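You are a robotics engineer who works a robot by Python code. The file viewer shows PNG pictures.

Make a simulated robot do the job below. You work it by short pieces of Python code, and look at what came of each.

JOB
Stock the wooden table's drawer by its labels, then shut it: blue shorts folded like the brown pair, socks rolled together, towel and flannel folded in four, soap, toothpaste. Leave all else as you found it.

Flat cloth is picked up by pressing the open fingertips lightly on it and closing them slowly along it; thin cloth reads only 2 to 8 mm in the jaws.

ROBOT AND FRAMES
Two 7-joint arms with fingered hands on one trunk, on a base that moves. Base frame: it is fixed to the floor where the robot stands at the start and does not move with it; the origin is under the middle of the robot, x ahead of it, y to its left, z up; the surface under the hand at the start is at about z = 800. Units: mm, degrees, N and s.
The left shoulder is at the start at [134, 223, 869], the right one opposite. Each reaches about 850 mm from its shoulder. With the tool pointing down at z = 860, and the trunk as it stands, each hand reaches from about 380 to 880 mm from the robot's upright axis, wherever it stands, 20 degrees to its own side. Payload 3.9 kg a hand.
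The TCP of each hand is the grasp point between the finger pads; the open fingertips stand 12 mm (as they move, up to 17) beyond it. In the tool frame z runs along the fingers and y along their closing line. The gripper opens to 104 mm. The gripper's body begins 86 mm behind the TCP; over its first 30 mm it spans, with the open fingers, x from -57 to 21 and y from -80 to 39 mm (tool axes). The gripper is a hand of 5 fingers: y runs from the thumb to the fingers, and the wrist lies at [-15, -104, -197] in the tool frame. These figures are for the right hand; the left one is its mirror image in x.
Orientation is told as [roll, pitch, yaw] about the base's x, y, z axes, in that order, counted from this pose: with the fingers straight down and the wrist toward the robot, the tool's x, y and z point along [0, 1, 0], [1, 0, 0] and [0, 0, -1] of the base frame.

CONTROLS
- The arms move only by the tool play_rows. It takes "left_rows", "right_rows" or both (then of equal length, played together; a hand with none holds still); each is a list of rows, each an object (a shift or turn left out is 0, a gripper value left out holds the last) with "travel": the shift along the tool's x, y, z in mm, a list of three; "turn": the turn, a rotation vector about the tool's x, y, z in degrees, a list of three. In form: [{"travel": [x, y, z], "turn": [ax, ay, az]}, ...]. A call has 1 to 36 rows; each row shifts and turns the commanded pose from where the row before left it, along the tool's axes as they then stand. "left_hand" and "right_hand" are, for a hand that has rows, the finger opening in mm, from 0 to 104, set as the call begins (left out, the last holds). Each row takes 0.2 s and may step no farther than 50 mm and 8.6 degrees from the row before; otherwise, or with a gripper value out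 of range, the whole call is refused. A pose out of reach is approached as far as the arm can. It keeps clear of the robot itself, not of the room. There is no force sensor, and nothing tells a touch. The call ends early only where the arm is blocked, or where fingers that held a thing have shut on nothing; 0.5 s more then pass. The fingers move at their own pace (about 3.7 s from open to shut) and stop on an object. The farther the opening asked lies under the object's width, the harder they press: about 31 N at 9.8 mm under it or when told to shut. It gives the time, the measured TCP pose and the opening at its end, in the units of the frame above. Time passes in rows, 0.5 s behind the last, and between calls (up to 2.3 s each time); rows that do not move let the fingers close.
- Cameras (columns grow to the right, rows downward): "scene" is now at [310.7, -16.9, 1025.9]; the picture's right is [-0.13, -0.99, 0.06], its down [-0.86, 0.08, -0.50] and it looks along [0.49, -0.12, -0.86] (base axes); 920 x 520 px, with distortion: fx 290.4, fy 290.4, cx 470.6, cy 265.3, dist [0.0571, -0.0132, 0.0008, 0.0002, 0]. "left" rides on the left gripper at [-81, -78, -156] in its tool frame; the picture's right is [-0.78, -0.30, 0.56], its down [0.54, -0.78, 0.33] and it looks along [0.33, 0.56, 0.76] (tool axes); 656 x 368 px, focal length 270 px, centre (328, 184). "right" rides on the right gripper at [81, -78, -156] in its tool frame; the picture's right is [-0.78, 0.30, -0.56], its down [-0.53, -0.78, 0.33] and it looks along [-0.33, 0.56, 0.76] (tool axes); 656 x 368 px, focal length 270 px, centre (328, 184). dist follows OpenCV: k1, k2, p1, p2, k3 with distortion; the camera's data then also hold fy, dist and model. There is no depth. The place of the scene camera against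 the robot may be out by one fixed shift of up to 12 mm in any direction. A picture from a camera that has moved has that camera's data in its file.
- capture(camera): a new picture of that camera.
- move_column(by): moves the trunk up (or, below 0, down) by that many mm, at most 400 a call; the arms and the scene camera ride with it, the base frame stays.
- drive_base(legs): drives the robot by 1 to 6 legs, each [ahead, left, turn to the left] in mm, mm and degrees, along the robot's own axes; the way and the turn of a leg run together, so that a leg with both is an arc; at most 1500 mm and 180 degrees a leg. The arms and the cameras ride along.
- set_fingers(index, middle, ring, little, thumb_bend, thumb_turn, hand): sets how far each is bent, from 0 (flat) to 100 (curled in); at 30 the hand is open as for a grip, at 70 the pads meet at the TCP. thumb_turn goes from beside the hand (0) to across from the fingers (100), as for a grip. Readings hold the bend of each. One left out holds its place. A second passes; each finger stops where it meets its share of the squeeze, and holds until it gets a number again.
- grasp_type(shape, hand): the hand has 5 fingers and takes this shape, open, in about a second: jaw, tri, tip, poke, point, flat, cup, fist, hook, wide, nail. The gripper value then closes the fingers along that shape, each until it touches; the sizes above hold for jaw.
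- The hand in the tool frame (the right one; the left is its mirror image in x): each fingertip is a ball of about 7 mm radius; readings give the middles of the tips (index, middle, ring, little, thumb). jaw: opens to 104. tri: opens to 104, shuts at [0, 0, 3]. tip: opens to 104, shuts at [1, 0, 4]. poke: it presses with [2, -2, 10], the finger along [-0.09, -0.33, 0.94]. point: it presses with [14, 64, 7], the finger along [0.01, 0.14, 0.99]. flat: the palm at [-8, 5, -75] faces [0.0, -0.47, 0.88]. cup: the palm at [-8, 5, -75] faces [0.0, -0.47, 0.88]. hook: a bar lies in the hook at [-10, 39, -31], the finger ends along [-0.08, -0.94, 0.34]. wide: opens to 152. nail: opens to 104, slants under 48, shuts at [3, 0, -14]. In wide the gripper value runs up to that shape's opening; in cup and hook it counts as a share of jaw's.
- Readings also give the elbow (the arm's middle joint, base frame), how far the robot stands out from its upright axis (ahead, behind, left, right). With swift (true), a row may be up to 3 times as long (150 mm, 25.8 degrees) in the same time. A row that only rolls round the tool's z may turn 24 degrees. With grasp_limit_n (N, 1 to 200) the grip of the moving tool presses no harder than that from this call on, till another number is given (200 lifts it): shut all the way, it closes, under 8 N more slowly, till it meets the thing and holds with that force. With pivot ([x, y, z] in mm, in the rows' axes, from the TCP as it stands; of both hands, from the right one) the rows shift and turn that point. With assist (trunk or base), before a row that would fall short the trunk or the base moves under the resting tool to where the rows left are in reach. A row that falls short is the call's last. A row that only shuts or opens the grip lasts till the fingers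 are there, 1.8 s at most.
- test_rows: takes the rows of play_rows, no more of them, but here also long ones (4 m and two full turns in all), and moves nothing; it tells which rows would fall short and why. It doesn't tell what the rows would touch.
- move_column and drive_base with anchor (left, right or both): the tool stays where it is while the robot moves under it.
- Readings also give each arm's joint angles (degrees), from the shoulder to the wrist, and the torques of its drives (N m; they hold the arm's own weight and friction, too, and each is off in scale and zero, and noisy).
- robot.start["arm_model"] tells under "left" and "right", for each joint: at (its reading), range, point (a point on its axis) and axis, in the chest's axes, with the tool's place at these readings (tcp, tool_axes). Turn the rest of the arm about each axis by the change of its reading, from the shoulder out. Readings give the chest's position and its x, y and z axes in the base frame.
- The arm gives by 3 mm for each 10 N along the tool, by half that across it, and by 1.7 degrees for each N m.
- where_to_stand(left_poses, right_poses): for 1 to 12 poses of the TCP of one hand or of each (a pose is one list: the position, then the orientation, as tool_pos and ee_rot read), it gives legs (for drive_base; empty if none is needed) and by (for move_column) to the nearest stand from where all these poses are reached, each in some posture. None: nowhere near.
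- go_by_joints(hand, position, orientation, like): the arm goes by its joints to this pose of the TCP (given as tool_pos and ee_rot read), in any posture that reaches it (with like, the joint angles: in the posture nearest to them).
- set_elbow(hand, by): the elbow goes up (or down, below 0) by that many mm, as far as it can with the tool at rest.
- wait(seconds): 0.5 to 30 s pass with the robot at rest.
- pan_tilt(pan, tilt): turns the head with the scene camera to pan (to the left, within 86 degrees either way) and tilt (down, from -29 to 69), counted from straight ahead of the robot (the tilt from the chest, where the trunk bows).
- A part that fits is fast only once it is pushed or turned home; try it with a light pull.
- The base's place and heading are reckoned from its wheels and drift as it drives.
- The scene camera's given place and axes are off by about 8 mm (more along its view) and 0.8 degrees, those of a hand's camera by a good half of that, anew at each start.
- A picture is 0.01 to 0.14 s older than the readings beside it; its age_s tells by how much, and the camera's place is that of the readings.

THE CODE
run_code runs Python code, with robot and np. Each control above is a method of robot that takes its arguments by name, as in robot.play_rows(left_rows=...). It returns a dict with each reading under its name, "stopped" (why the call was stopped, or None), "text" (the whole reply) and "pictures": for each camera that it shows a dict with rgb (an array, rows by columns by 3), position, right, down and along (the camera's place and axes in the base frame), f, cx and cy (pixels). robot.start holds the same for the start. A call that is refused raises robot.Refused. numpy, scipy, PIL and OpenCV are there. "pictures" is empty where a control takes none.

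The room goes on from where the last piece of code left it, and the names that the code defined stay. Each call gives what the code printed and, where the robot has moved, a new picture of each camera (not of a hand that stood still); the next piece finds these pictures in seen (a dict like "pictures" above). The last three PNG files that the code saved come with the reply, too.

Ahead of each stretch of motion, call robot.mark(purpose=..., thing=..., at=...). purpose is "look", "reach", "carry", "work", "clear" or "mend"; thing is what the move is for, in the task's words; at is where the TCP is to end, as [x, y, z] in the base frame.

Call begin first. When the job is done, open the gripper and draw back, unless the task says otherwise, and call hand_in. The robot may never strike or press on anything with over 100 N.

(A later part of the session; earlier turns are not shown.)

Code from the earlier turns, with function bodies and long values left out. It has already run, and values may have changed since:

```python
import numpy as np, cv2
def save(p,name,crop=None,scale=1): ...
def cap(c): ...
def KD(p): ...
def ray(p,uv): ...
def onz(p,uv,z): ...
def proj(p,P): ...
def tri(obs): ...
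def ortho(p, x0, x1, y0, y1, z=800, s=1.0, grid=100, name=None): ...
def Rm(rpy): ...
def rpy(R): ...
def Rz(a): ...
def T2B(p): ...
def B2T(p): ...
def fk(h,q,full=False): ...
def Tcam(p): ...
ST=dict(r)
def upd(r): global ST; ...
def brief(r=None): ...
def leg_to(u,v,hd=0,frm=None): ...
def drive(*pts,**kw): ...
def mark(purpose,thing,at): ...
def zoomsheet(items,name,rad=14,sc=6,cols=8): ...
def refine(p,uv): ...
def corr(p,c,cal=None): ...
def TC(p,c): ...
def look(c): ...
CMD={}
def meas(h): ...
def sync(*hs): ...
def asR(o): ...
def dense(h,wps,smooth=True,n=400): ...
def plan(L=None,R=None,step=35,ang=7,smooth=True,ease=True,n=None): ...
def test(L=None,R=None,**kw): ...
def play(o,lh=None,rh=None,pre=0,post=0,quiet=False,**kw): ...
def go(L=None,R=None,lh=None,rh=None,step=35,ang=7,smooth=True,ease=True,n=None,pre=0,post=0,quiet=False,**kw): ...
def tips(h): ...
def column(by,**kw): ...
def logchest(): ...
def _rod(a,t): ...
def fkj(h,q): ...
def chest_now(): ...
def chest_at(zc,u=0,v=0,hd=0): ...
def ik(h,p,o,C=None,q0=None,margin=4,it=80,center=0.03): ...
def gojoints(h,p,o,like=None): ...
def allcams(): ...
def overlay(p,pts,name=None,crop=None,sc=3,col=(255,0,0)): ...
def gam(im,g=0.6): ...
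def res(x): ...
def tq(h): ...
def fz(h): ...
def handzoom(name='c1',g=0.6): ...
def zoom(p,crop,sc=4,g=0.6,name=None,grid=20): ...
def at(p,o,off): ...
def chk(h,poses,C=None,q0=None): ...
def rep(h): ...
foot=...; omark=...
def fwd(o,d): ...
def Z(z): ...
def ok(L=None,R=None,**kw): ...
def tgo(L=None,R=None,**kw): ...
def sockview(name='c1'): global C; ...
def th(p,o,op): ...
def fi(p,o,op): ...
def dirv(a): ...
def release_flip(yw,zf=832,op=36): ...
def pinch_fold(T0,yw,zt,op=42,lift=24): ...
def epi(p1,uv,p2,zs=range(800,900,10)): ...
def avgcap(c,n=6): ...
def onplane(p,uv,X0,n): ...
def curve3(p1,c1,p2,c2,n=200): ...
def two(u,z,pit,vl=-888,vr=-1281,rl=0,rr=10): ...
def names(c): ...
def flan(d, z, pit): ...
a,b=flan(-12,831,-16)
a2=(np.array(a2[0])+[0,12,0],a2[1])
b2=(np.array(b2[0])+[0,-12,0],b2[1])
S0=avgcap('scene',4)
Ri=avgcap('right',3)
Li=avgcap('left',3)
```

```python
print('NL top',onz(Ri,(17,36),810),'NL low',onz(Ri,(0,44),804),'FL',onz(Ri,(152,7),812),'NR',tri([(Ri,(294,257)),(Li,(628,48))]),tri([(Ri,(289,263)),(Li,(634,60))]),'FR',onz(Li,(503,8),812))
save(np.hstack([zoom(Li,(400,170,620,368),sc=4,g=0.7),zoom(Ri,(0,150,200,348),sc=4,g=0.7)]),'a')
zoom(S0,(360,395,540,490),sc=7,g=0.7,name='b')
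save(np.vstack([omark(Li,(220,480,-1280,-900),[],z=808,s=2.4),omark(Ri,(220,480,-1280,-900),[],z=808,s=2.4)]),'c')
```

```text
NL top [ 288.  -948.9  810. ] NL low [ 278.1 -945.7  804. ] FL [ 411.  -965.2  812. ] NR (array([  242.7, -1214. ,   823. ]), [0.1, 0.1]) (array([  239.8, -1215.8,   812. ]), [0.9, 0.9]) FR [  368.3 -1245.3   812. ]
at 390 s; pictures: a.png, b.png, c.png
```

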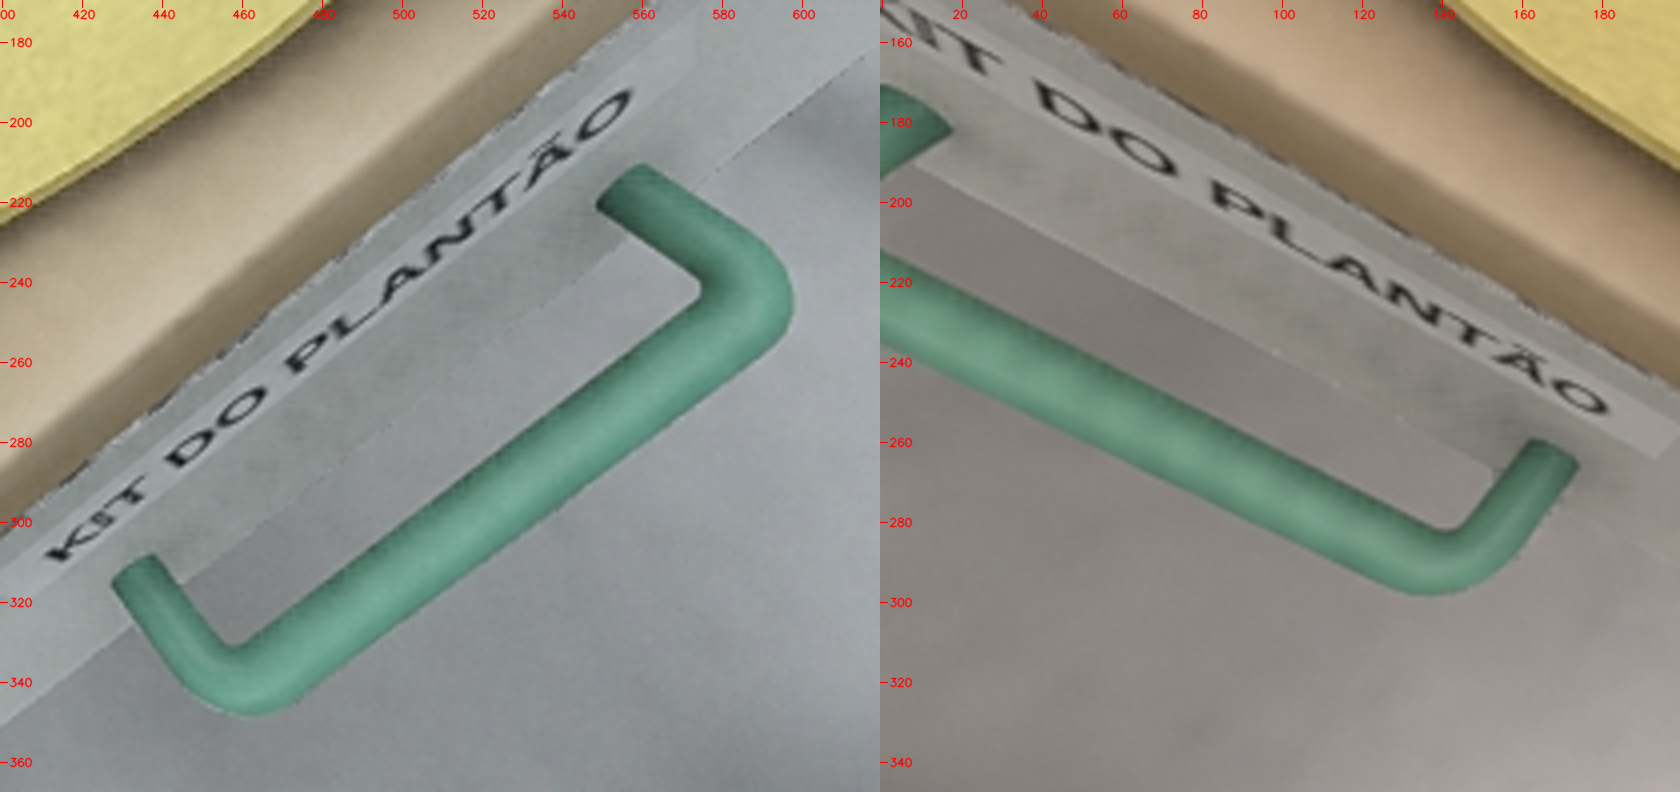

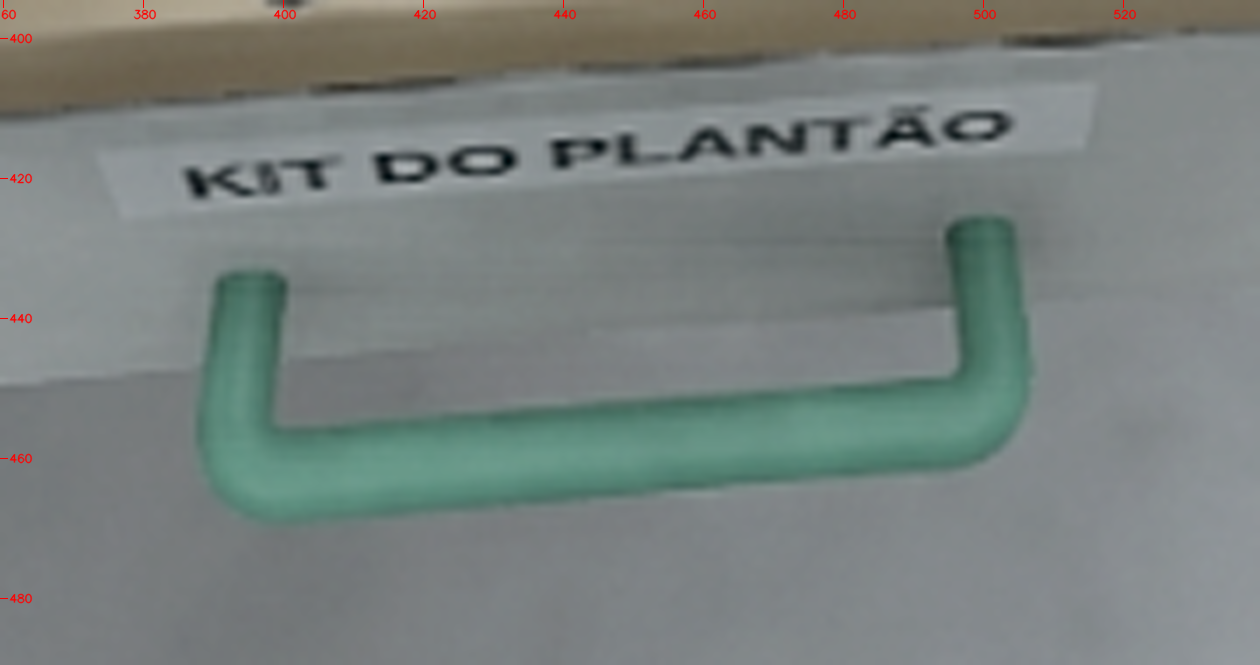

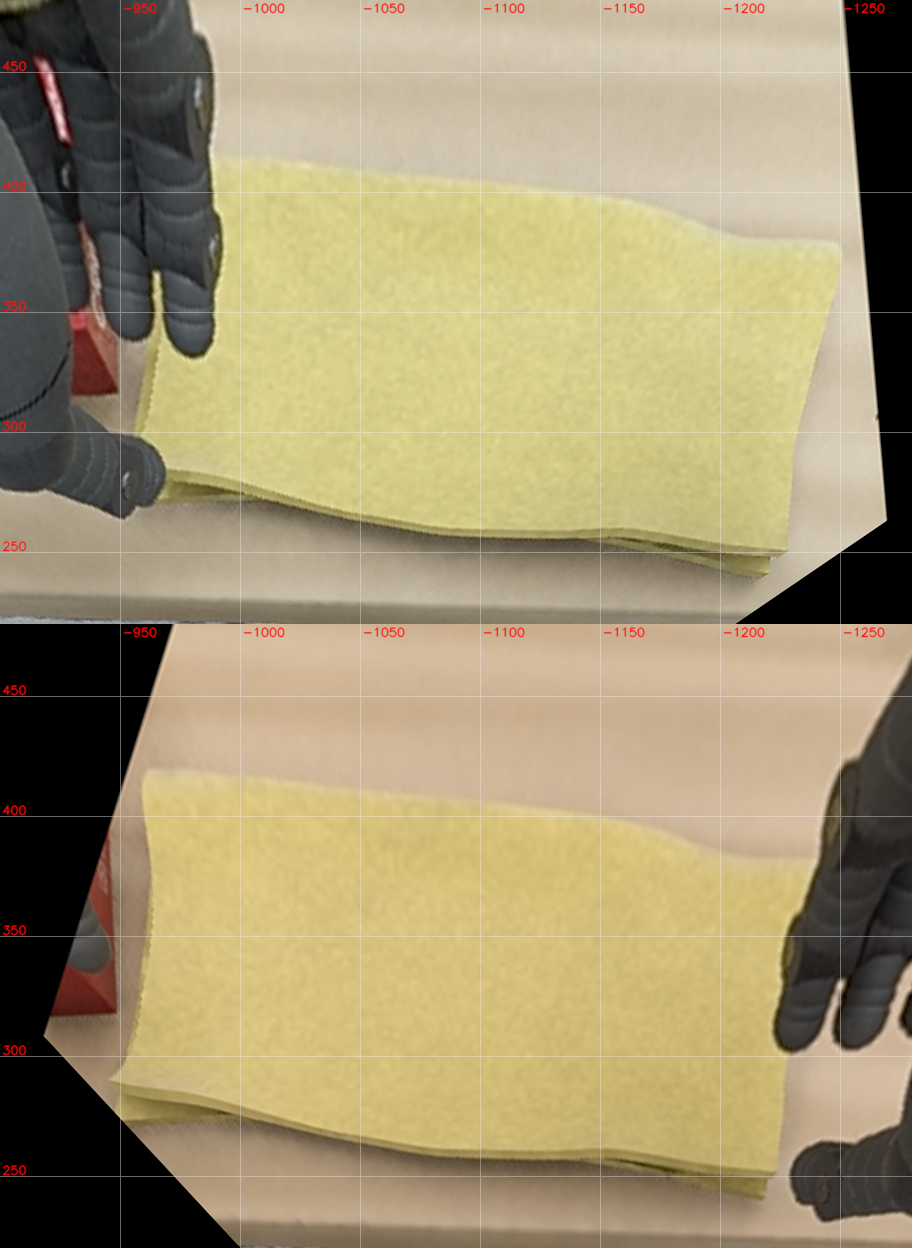

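```python
print('root R',tri([(Li,(554.5,216)),(Ri,(167,262)),(S0,(499.5,427.5))]))
print('root L',tri([(Li,(433,312)),(S0,(395,435))]))
print('bar R',tri([(Li,(592,246)),(Ri,(142,294)),(S0,(502,454.5))]))
print('bar L',tri([(Li,(460,344)),(S0,(392.5,463))]))
print('left hand option');
chk('left',[((310,-1205,850),[0,5,-98]),((310,-1205,812),[0,5,-98]),((305,-1240,850),[0,0,-98]),((322,-1130,905),[0,-12,-98]),((338,-1025,830),[0,-28,-98])])
print('right hand option');
chk('right',[((338,-985,850),[0,0,82]),((338,-985,812),[0,0,82]),((325,-1090,905),[0,-12,82]),((310,-1200,830),[0,-30,82])])
```

```text
root R (array([  226.4, -1130.4,   698.1]), [0.2, 1.0, 1.1])
root L (array([ 230.8, -973.5,  696.6]), [0.8, 0.8])
bar R (array([  191.6, -1128.4,   691.8]), [1.6, 0.4, 1.5])
bar L (array([ 193.2, -976.1,  703. ]), [1.3, 1.3])
left hand option
   l [  310 -1205   850] [0, 5, -98] err 0.0 [104.   6. -74.  75.  98. -76. -25.] elb [ 230. -848.  980.] wr [  337. -1121.  1056.]
   l [  310 -1205   812] [0, 5, -98] err 0.0 [ 99.   6. -73.  76.  93. -75. -26.] elb [ 229. -846.  949.] wr [  337. -1121.  1018.]
   l [  305 -1240   850] [0, 0, -98] err 0.1 [100.   2. -69.  73.  94. -74. -25.] elb [ 228. -869.  959.] wr [  334. -1138.  1047.]
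   l [  322 -1130   905] [0, -12, -98] err 0.0 [ 95.  21. -56.  86. 103. -77. -31.] elb [ 218. -761.  935.] wr [ 357. -990. 1076.]
   l [  338 -1025   830] [0, -28, -98] err 0.0 [ 70.  34. -37.  89. 110. -77. -52.] elb [ 152. -686.  830.] wr [ 379. -844.  955.]
right hand option
   r [ 338 -985  850] [0, 0, 82] err 0.1 [100.   8. -69.  78.  92. -73. -20.] elb [  186. -1337.   956.] wr [  338. -1091.  1047.]
   r [ 338 -985  812] [0, 0, 82] err 0.1 [ 96.   9. -70.  79.  89. -71. -21.] elb [  183. -1339.   932.] wr [  338. -1091.  1009.]
   r [  325 -1090   905] [0, -12, 82] err 0.0 [ 94.  27. -56.  92. 101. -75. -25.] elb [  148. -1438.   933.] wr [  320. -1234.  1076.]
   r [  310 -1200   830] [0, -30, 82] err 0.0 [ 63.  40. -32.  97. 110. -73. -50.] elb [   47. -1501.   821.] wr [  298. -1389.   949.]
at 390 s; pictures: none, as the robot has not moved
```

```python
oL=[0,6,-100];op=42
pL=fi((294,-1237,805.5),oL,op)[0];print(pL)
mark('reach','flannel',pL)
WL=[((275,-1020,890),[0,-5,-35]),((292,-1130,885),[0,1,-75]),(pL+Z(32),oL)]
WR=[((260,-1270,895),[0,-8,5]),((330,-1370,910),[0,-12,12]),((400,-1420,915),[0,-15,18])]
r=tgo(L=WL,R=WR,lh=op,step=35,ang=8)
Li=avgcap('left',3);S0=avgcap('scene',3)
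save(omark(Li,(210,420,-1300,-1100),foot('left'),z=807,s=4),'a');print(tips('left'))
```

```text
[  298.8 -1209.5   812.5]
left err [-0.1 -1.2 -0.3]
right err [-0.5 -1.6 -0.6]
t=393.4 stopped=None base(T)=[ -203.2 -1053.5] hd=-5.0 chest=[ -152.5 -1058.6   991.2] trunk=[-116.0, 276.0] out=[680.0, 440.0, 310.0, 580.0]
 left p=[  298.8 -1210.7   844.2] o=[  -0.1    5.8 -100.1] open=41.3 elbow=[ 229.8 -847.5  993. ] q=[107.   7. -78.  77. 102. -73. -26.]
 right p=[  399.5 -1421.6   914.4] o=[ -0.2 -14.9  17.8] open=25.0 elbow=[   -1.4 -1580.6   957. ] q=[ 93.  63. -55.  96.  80. -63.   8.]
[[  287.7 -1236.9   837.3]
 [  304.2 -1239.3   837.6]
 [  321.  -1242.9   840.6]
 [  335.6 -1249.7   853.5]
 [  303.1 -1181.9   844.3]]
at 393 s; pictures: scene, right, left, a.png
```

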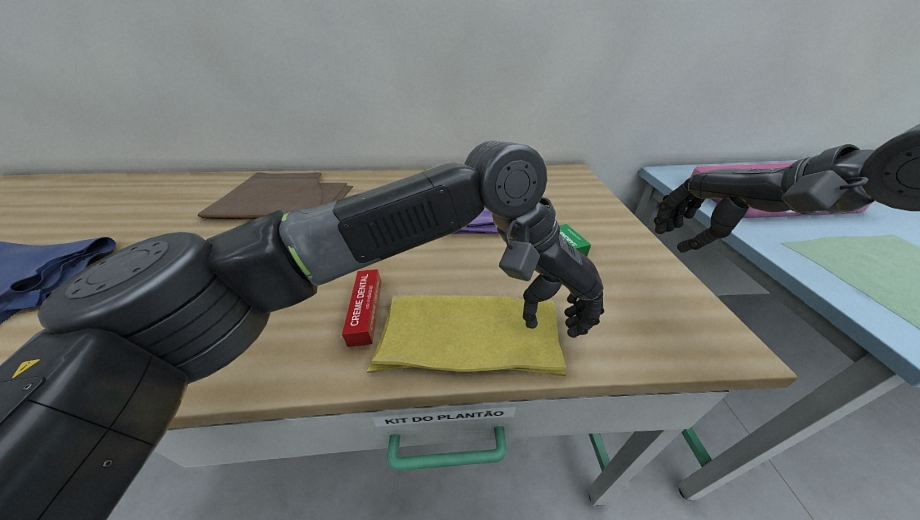

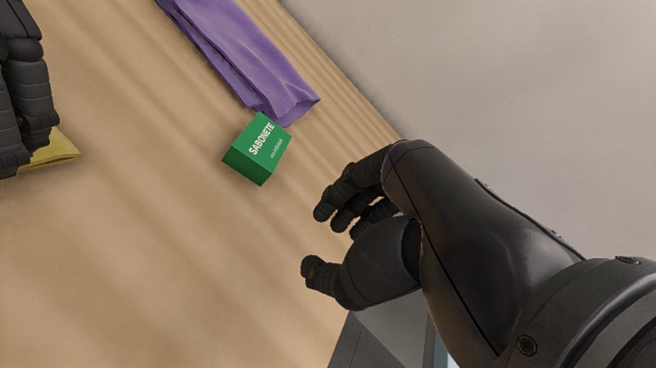

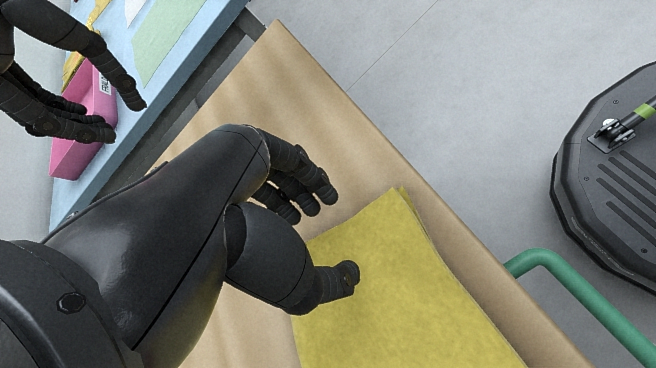

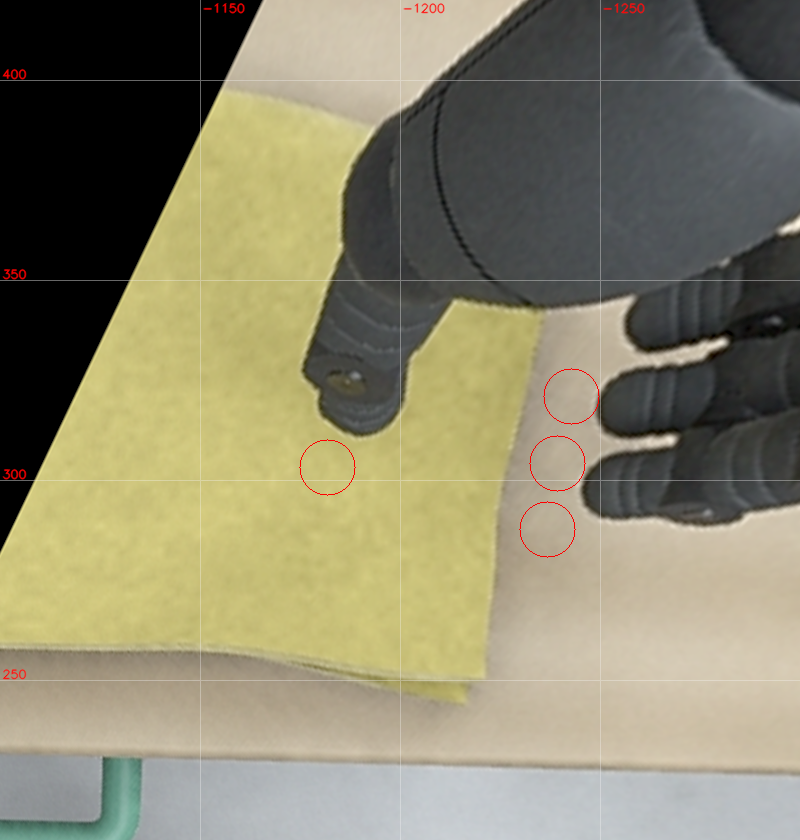

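```python
pL=np.array([299.5,-1206,811.3])
r=tgo(L=[(pL,oL)],step=14,quiet=True);rep('left')
mark('work','flannel',(335,-1055,828))
r=tgo(L=[(pL-dirv(-100)*17+Z(0.5),[0,7,-100])],lh=0,n=8,ease=False,post=2,quiet=True);rep('left')
p=CMD['left'][0]
r=tgo(L=[(p+[0,-3,22],[0,5,-100]),(p+[0,-18,42],[0,4,-100])],step=14,quiet=True)
Li=avgcap('left',3);S0=avgcap('scene',4);Ri=avgcap('right',2)
zoom(S0,(350,250,620,400),sc=5,g=0.7,name='b');save(gam(np.vstack([Li['rgb'],Ri['rgb']]),0.6),'c',scale=1.8);print(ST['left_opening'])
```

```text
left cmd [  299.5 -1206.    811.3] err [-0.3 -1.7  2.7] open 41.6 tq [14.7 -1.5  3.7  0.9]
[[  288.4 -1232.7   807.9]
 [  304.7 -1236.3   807.6]
 [  321.4 -1239.9   810.6]
 [  303.4 -1178.9   814. ]]
left cmd [  302.5 -1189.3   811.8] err [-0.2 -2.7  2.9] open 0.0 tq [14.8 -0.5  3.1  0.3]
[[  294.2 -1196.    808.5]
 [  312.2 -1201.    809.1]
 [  330.  -1197.6   814.8]
 [  302.9 -1179.1   812.8]]
0.0
at 399 s; pictures: scene, left, b.png, c.png
```

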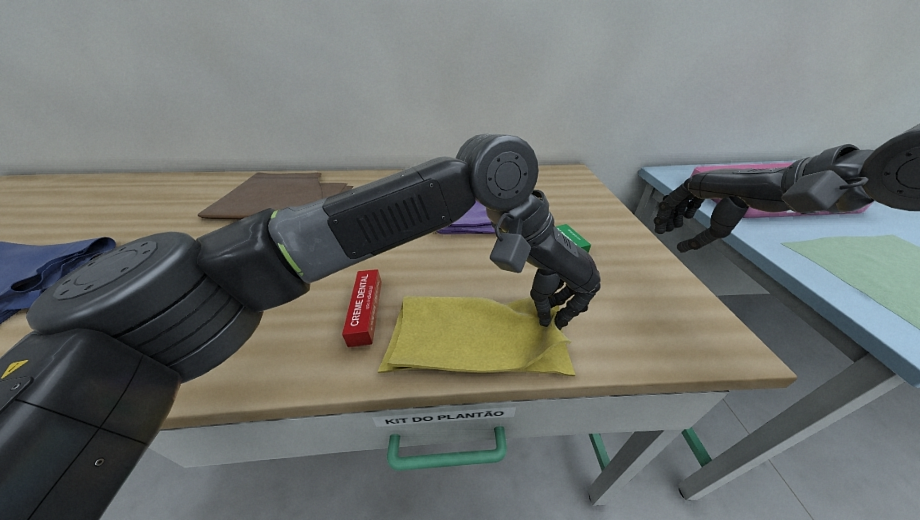

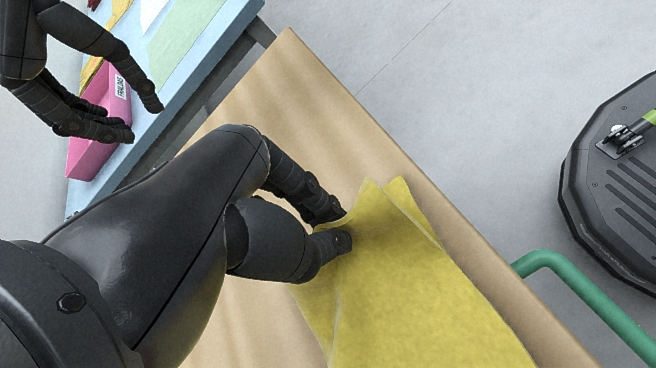

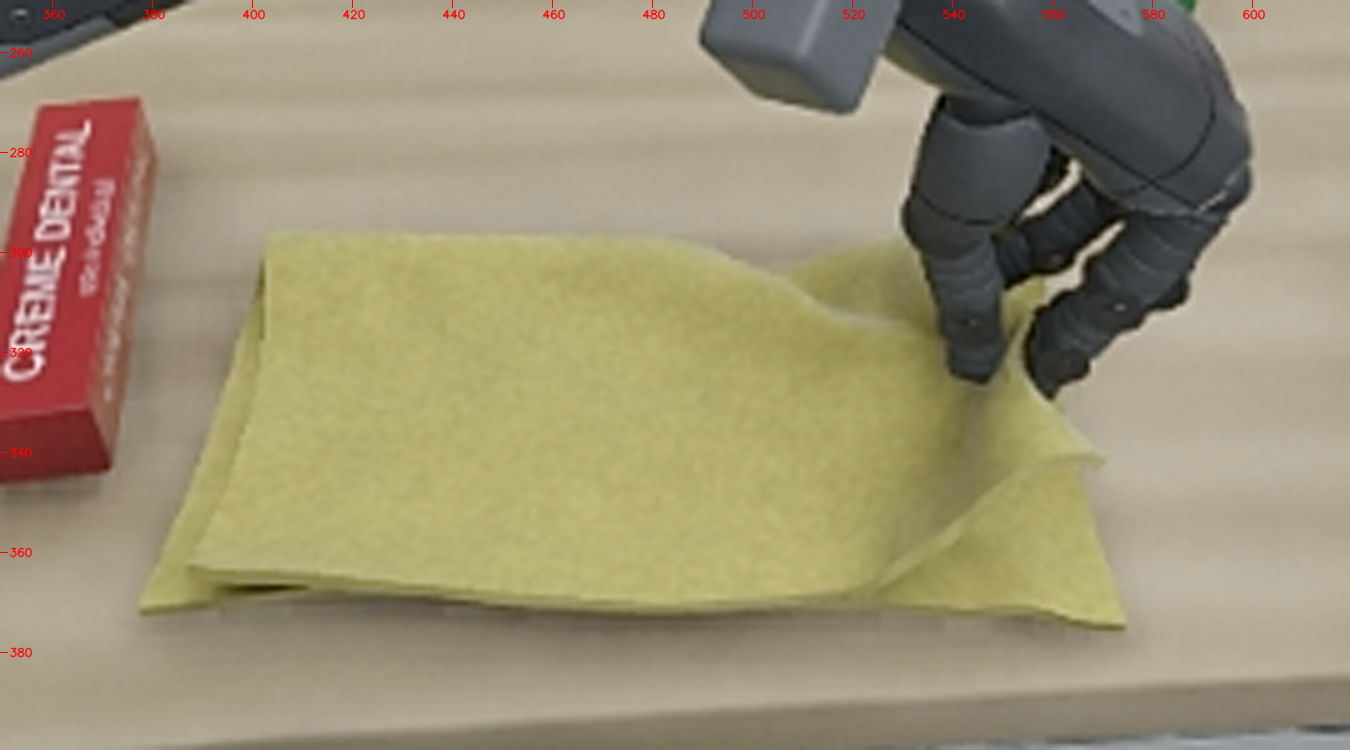

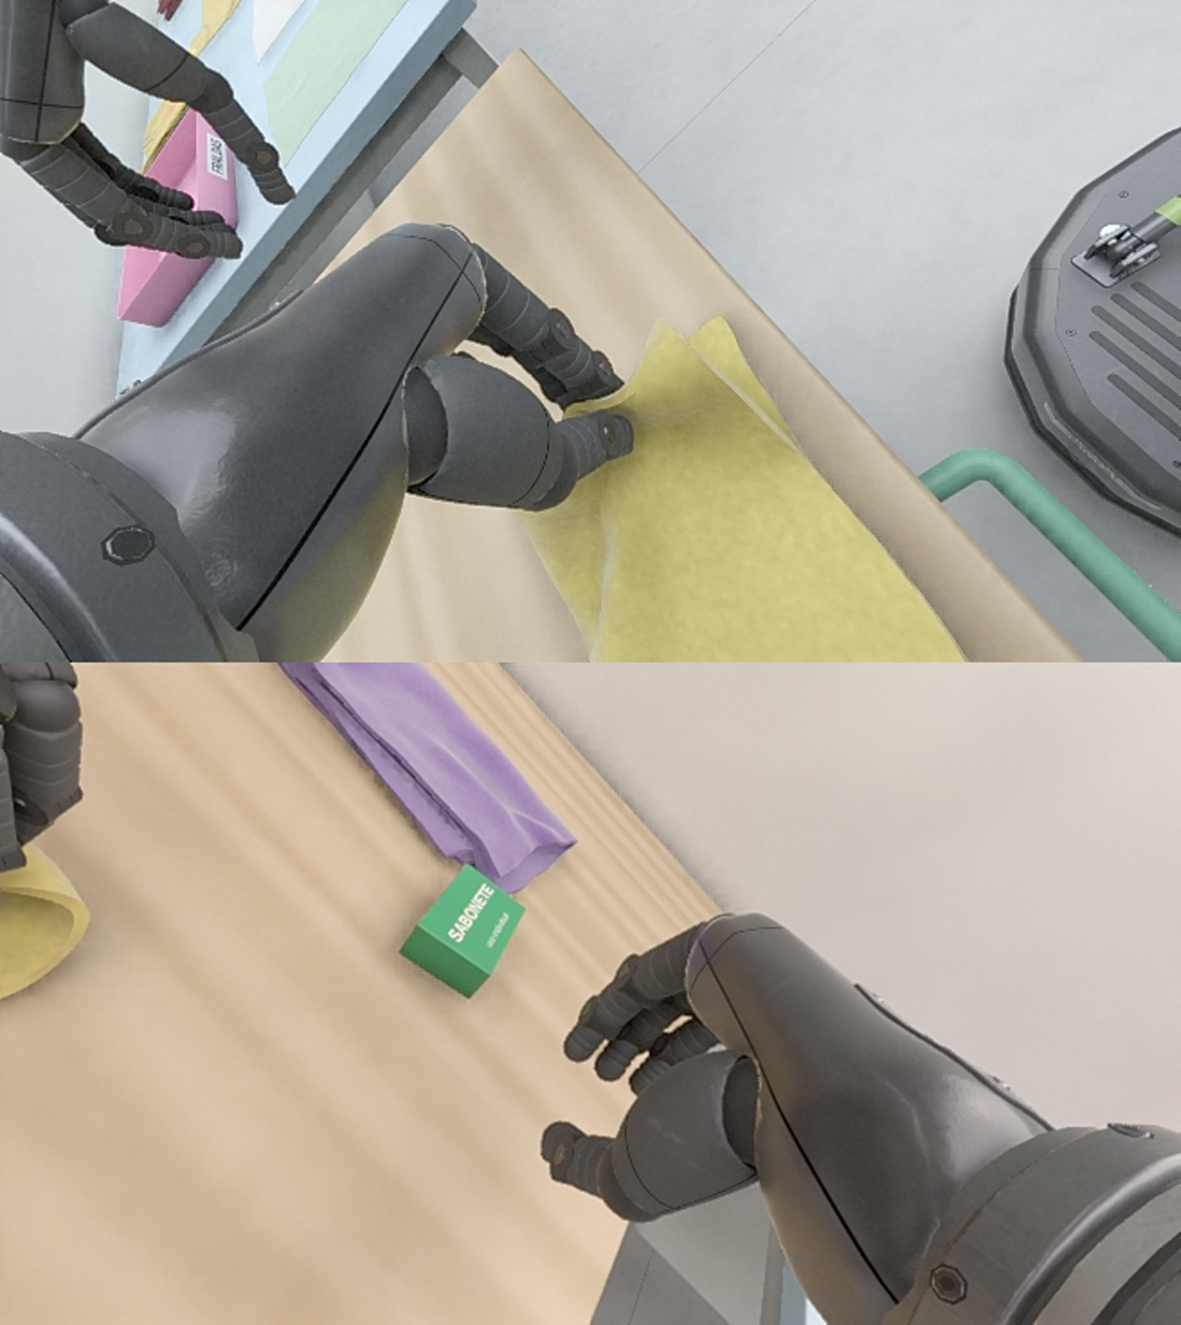

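```python
mark('mend','flannel',(302,-1215,824))
r=tgo(L=[((302,-1213,836),[0,2,-100]),((302,-1215,823),[0,0,-100])],step=14,quiet=True)
mark('clear','flannel',(305,-1240,870))
r=tgo(L=[((301,-1222,825),[0,0,-100])],lh=26,n=5,ease=False,quiet=True)
r=tgo(L=[((299,-1238,829),[0,0,-100]),((305,-1246,862),[0,-3,-98])],step=14,quiet=True)
S0=avgcap('scene',4)
zoom(S0,(350,250,620,400),sc=5,g=0.7,name='b')
zoom(S0,(410,170,610,270),sc=6,g=0.6,name='a')
oL=[0,-32,-42]
chk('left',[((400,-1190,890),[0,-12,-80]),((560,-1105,885),[0,-26,-52]),((642,-1085,850),oL),((642,-1085,822),oL),((560,-1085,822),[0,-30,-12]),((475,-1085,822),[0,-28,13])])
```

```text
l [  400 -1190   890] [0, -12, -80] err 0.0 [ 99.  13. -64.  71.  93. -65. -21.] elb [ 229. -812.  957.] wr [  390. -1046.  1061.]
   l [  560 -1105   885] [0, -26, -52] err 0.0 [ 94.  17. -56.  58.  80. -47. -18.] elb [ 222. -788.  929.] wr [ 461. -954. 1016.]
   l [  642 -1085   850] [0, -32, -42] err 0.0 [ 93.   7. -47.  33.  80. -36. -34.] elb [ 226. -843.  924.] wr [ 509. -945.  962.]
   l [  642 -1085   822] [0, -32, -42] err 0.0 [ 90.   6. -44.  32.  79. -35. -38.] elb [ 222. -848.  909.] wr [ 509. -945.  934.]
   l [  560 -1085   822] [0, -30, -12] err 0.0 [ 79.  13. -54.  78.  10. -60.  48.] elb [ 200. -805.  847.] wr [  378. -1031.   941.]
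   l [  475 -1085   822] [0, -28, 13] err 0.0 [ 73.   4. -54.  89. -12. -96.  63.] elb [ 186. -859.  818.] wr [  292. -1112.   947.]
at 403 s; pictures: scene, left, b.png, a.png
```

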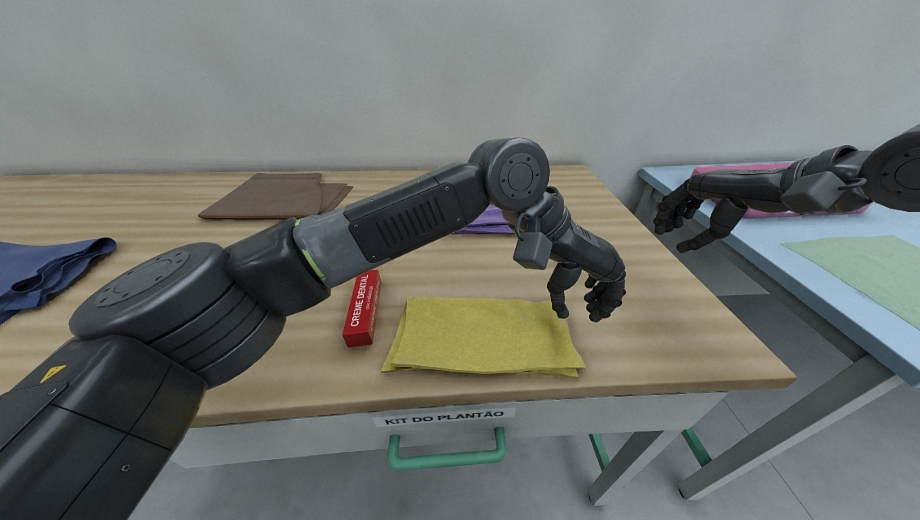

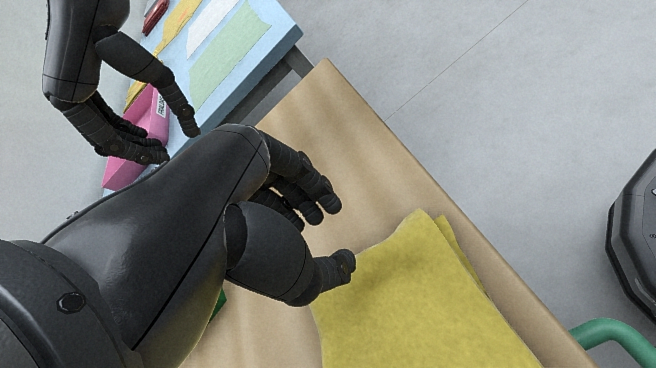

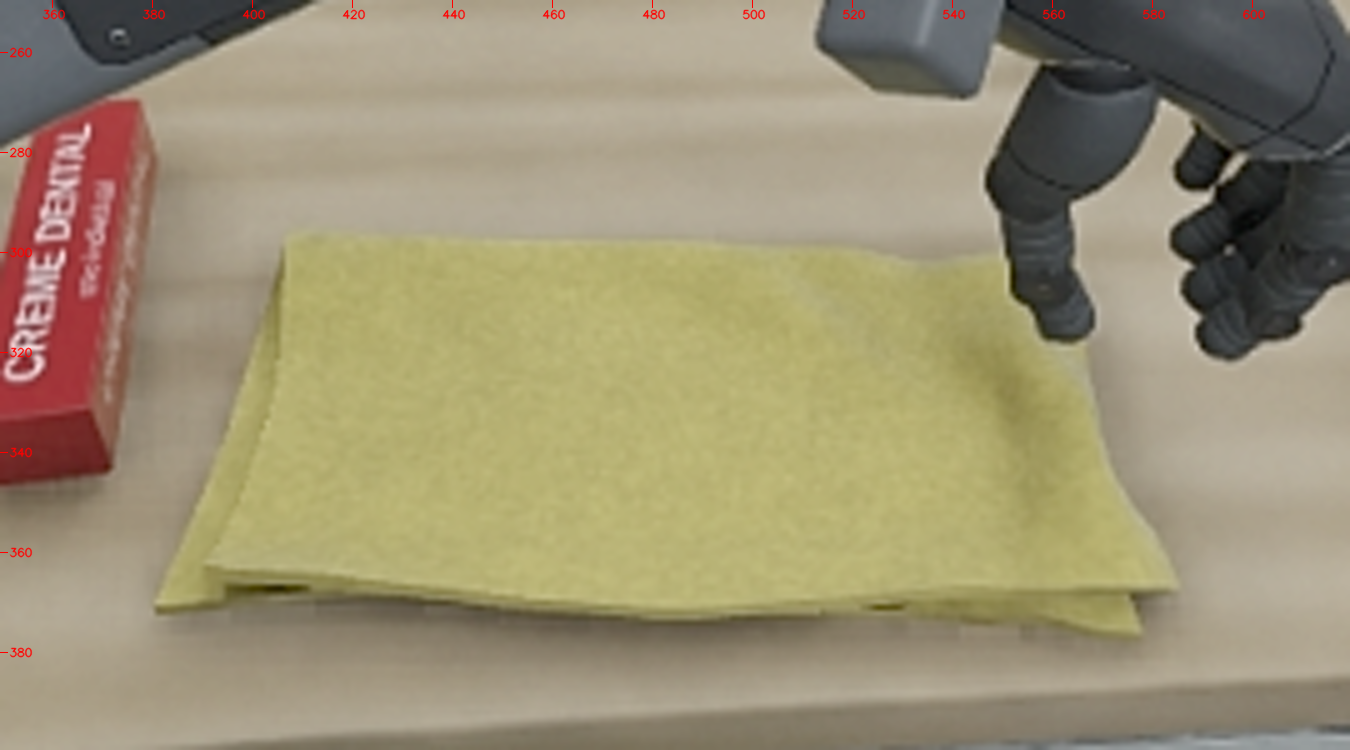

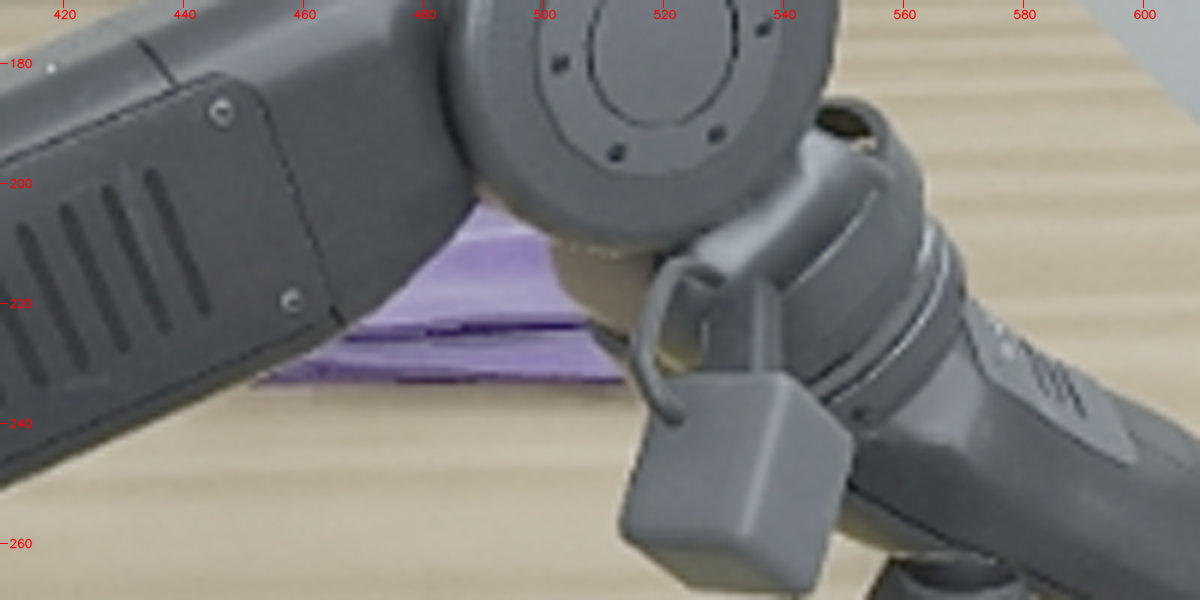

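```python
oL=[0,-32,-50]
mark('reach','towel',(645,-1088,822))
r=tgo(L=[((400,-1200,895),[0,-12,-82]),((560,-1112,890),[0,-26,-58]),((642,-1086,856),oL)],lh=6,step=38,ang=8)
Li=avgcap('left',3);Ri=avgcap('right',3)
save(np.hstack([omark(Li,(540,820,-1360,-980),foot('left'),z=818,s=2),omark(Ri,(540,820,-1360,-980),foot('left'),z=818,s=2)]),'a');print(tips('left'))
```

```text
left err [ 1.3 -1.6 -1.7]
t=406.2 stopped=None base(T)=[ -203.2 -1053.5] hd=-5.0 chest=[ -151.1 -1058.2   990.2] trunk=[-116.0, 276.0] out=[890.0, 440.0, 290.0, 580.0]
 left p=[  643.3 -1087.6   854.3] o=[  0.  -31.9 -50. ] open=5.8 elbow=[ 226.9 -889.   978. ] q=[103.  -1. -54.   6. 112. -44. -66.]
 right p=[  399.9 -1421.1   914.3] o=[ -0.2 -14.9  17.8] open=25.0 elbow=[   -1.4 -1580.6   957. ] q=[ 93.  64. -55.  96.  80. -63.   8.]
[[  645.5 -1099.9   856.4]
 [  657.1 -1088.    856.4]
 [  669.9 -1077.3   860. ]
 [  678.  -1064.7   870.6]
 [  638.1 -1081.4   845.5]]
at 406 s; pictures: scene, left, a.png
```

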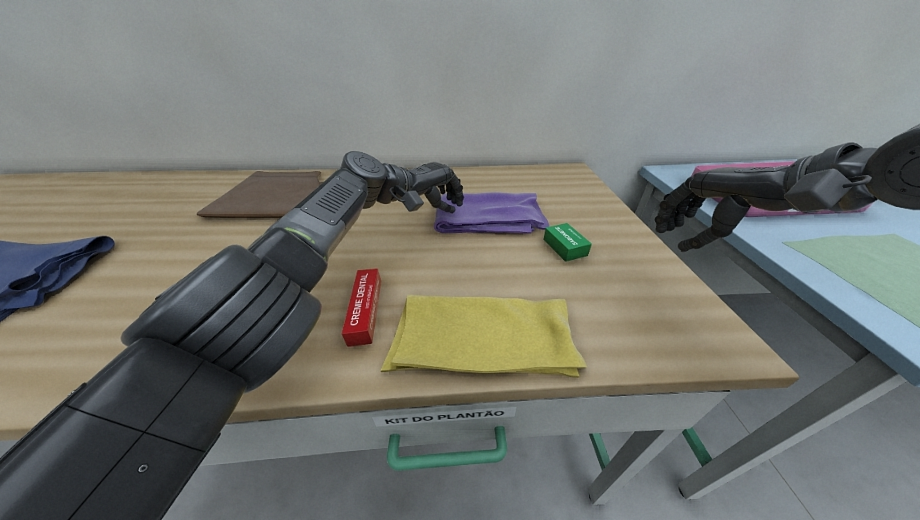

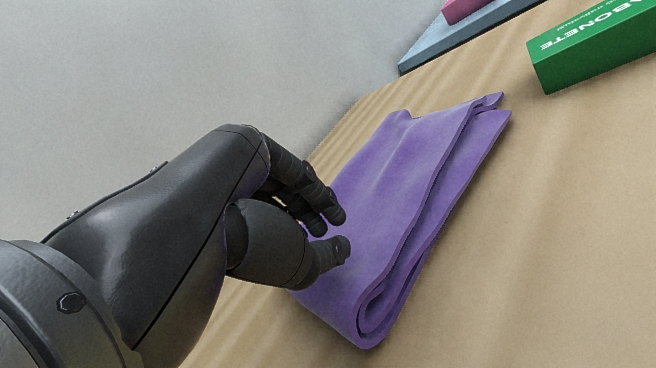

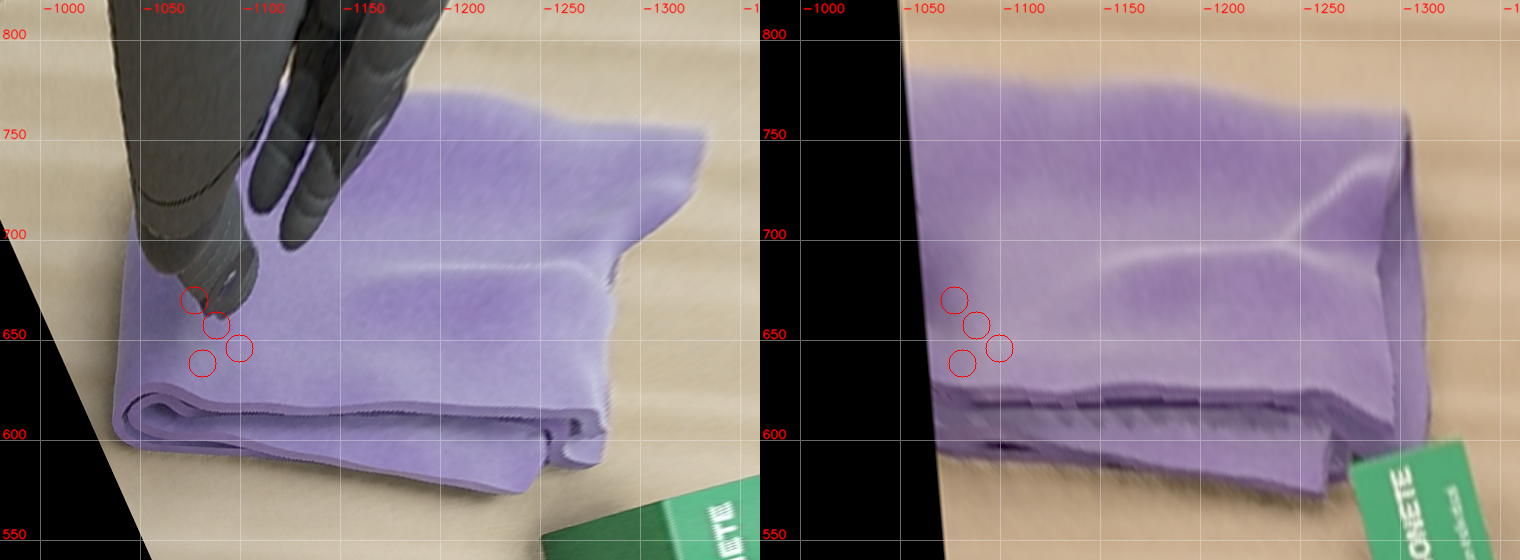

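```python
oL=[0,-32,-46]
mark('carry','towel',(478,-1085,821))
r=tgo(L=[((643,-1085,821.5),oL)],step=14,quiet=True);rep('left')
r=tgo(L=[((600,-1078,821),[0,-29,-30]),((555,-1079,821),[0,-25,-16])],step=12,ang=4)
S0=avgcap('scene',3);Ri=avgcap('right',3)
zoom(S0,(340,160,620,330),sc=5,g=0.7,name='b')
save(omark(Ri,(400,820,-1360,-920),foot('left'),z=815,s=2),'a')
```

```text
left cmd [  643.  -1085.    821.5] err [ 0.5 -0.4  2.9] open 6.7 tq [17.5 -1.8  0.2  3. ]
[[  646.6 -1097.5   826.6]
 [  657.3 -1084.8   826.5]
 [  669.3 -1073.2   830.2]
 [  640.1 -1081.8   819.2]]
left err [ 0.3 -0.8  4.8]
t=409.9 stopped=None base(T)=[ -203.2 -1053.5] hd=-5.0 chest=[ -152.8 -1058.1   990.8] trunk=[-116.0, 276.0] out=[800.0, 440.0, 400.0, 580.0]
 left p=[  555.3 -1079.8   825.8] o=[  0.  -25.4 -16.1] open=6.7 elbow=[ 220.1 -760.8  950. ] q=[ 99.  22. -84.  78.  32. -52.  62.]
 right p=[  399.3 -1421.5   914.6] o=[ -0.2 -14.9  17.8] open=25.0 elbow=[   -1.4 -1580.6   957. ] q=[ 93.  63. -55.  96.  80. -63.   8.]
at 410 s; pictures: scene, left, b.png, a.png
```

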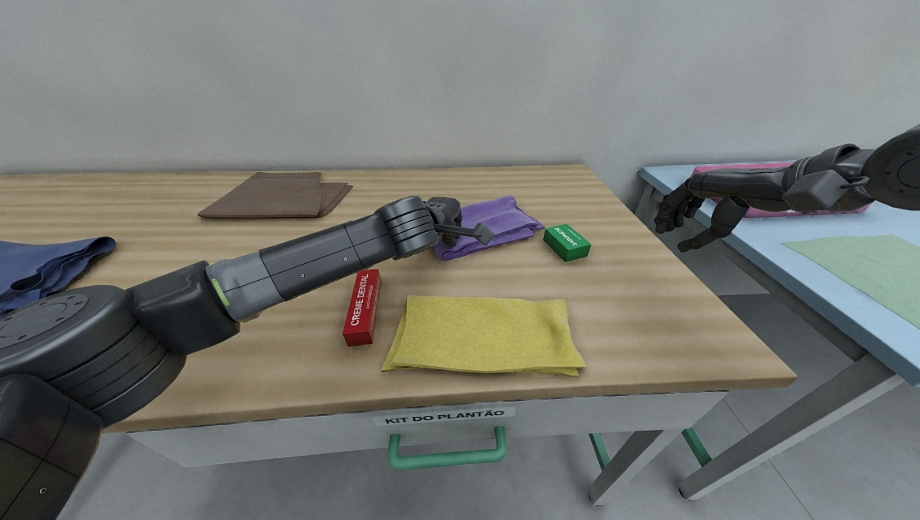

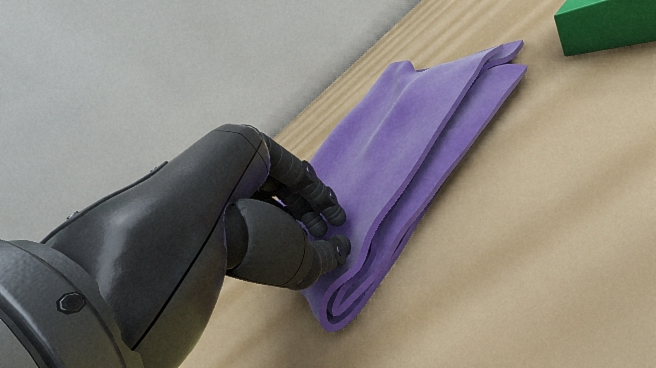

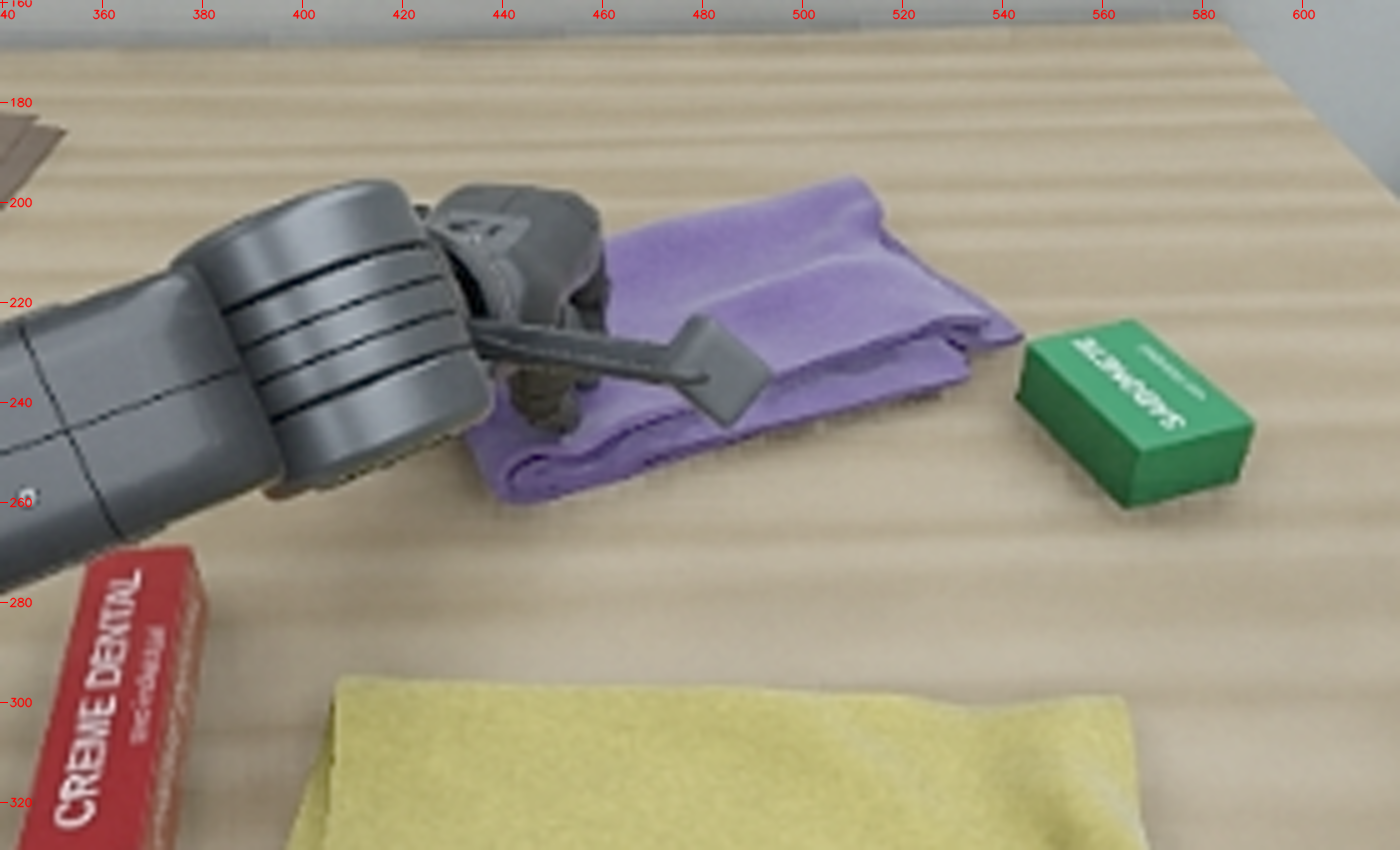

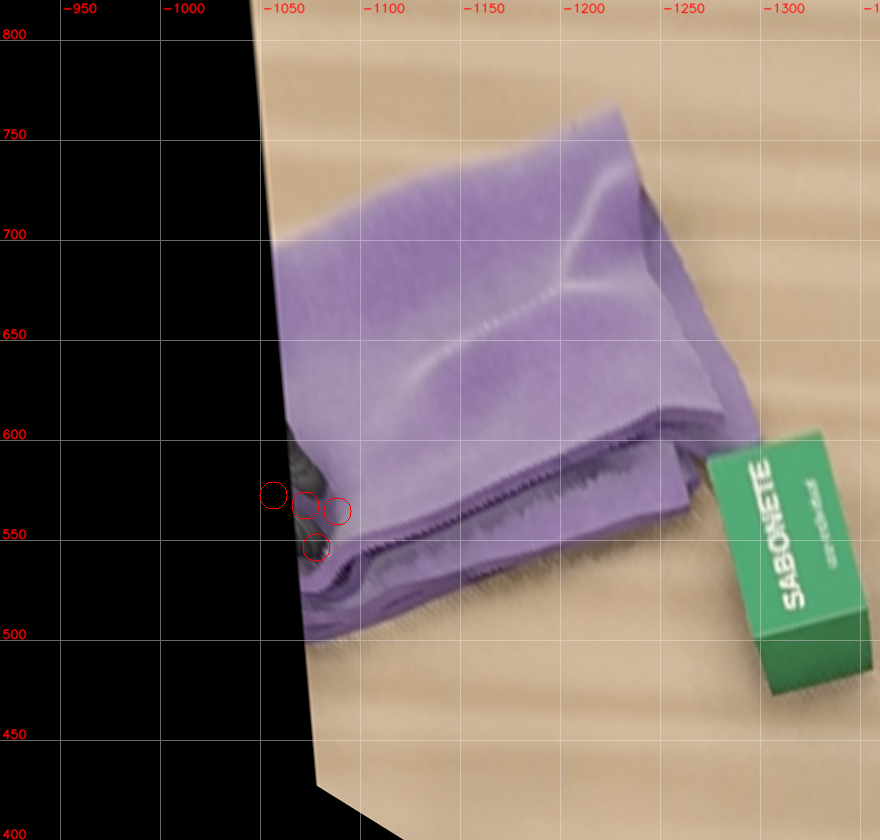

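```python
r=tgo(L=[((520,-1082,822.5),[0,-22,-2]),((482,-1088,822),[0,-19,12])],step=12,ang=4,quiet=True);rep('left')
mark('clear','towel',(440,-1050,900))
r=tgo(L=[((480,-1087,850),[0,-18,11]),((440,-1030,905),[0,-15,0])],step=28)
S0=avgcap('scene',3);Li=avgcap('left',3)
save(omark(Li,(380,820,-1360,-920),[],z=815,s=2),'a')
```

```text
left cmd [  482. -1088.   822.] err [-0.1 -1.1  1. ] open 5.8 tq [15.9 -2.3  4.6  1.3]
[[  491.1 -1093.6   822.9]
 [  488.8 -1075.3   823.1]
 [  482.4 -1061.5   824.8]
 [  478.6 -1089.4   820.9]]
left err [-0.2 -0.9 -1. ]
t=414.1 stopped=None base(T)=[ -203.2 -1053.5] hd=-5.0 chest=[ -152.1 -1058.1   990.5] trunk=[-116.0, 276.0] out=[680.0, 440.0, 420.0, 580.0]
 left p=[  439.8 -1030.9   904. ] o=[  0.2 -15.    0.1] open=6.1 elbow=[ 213.6 -732.4  987. ] q=[106.  27. -74. 101.  42. -92.  71.]
 right p=[  399.6 -1421.8   914.4] o=[ -0.1 -14.9  17.8] open=25.0 elbow=[   -1.4 -1580.6   957. ] q=[ 93.  64. -55.  96.  80. -63.   8.]
at 414 s; pictures: scene, left, a.png
```

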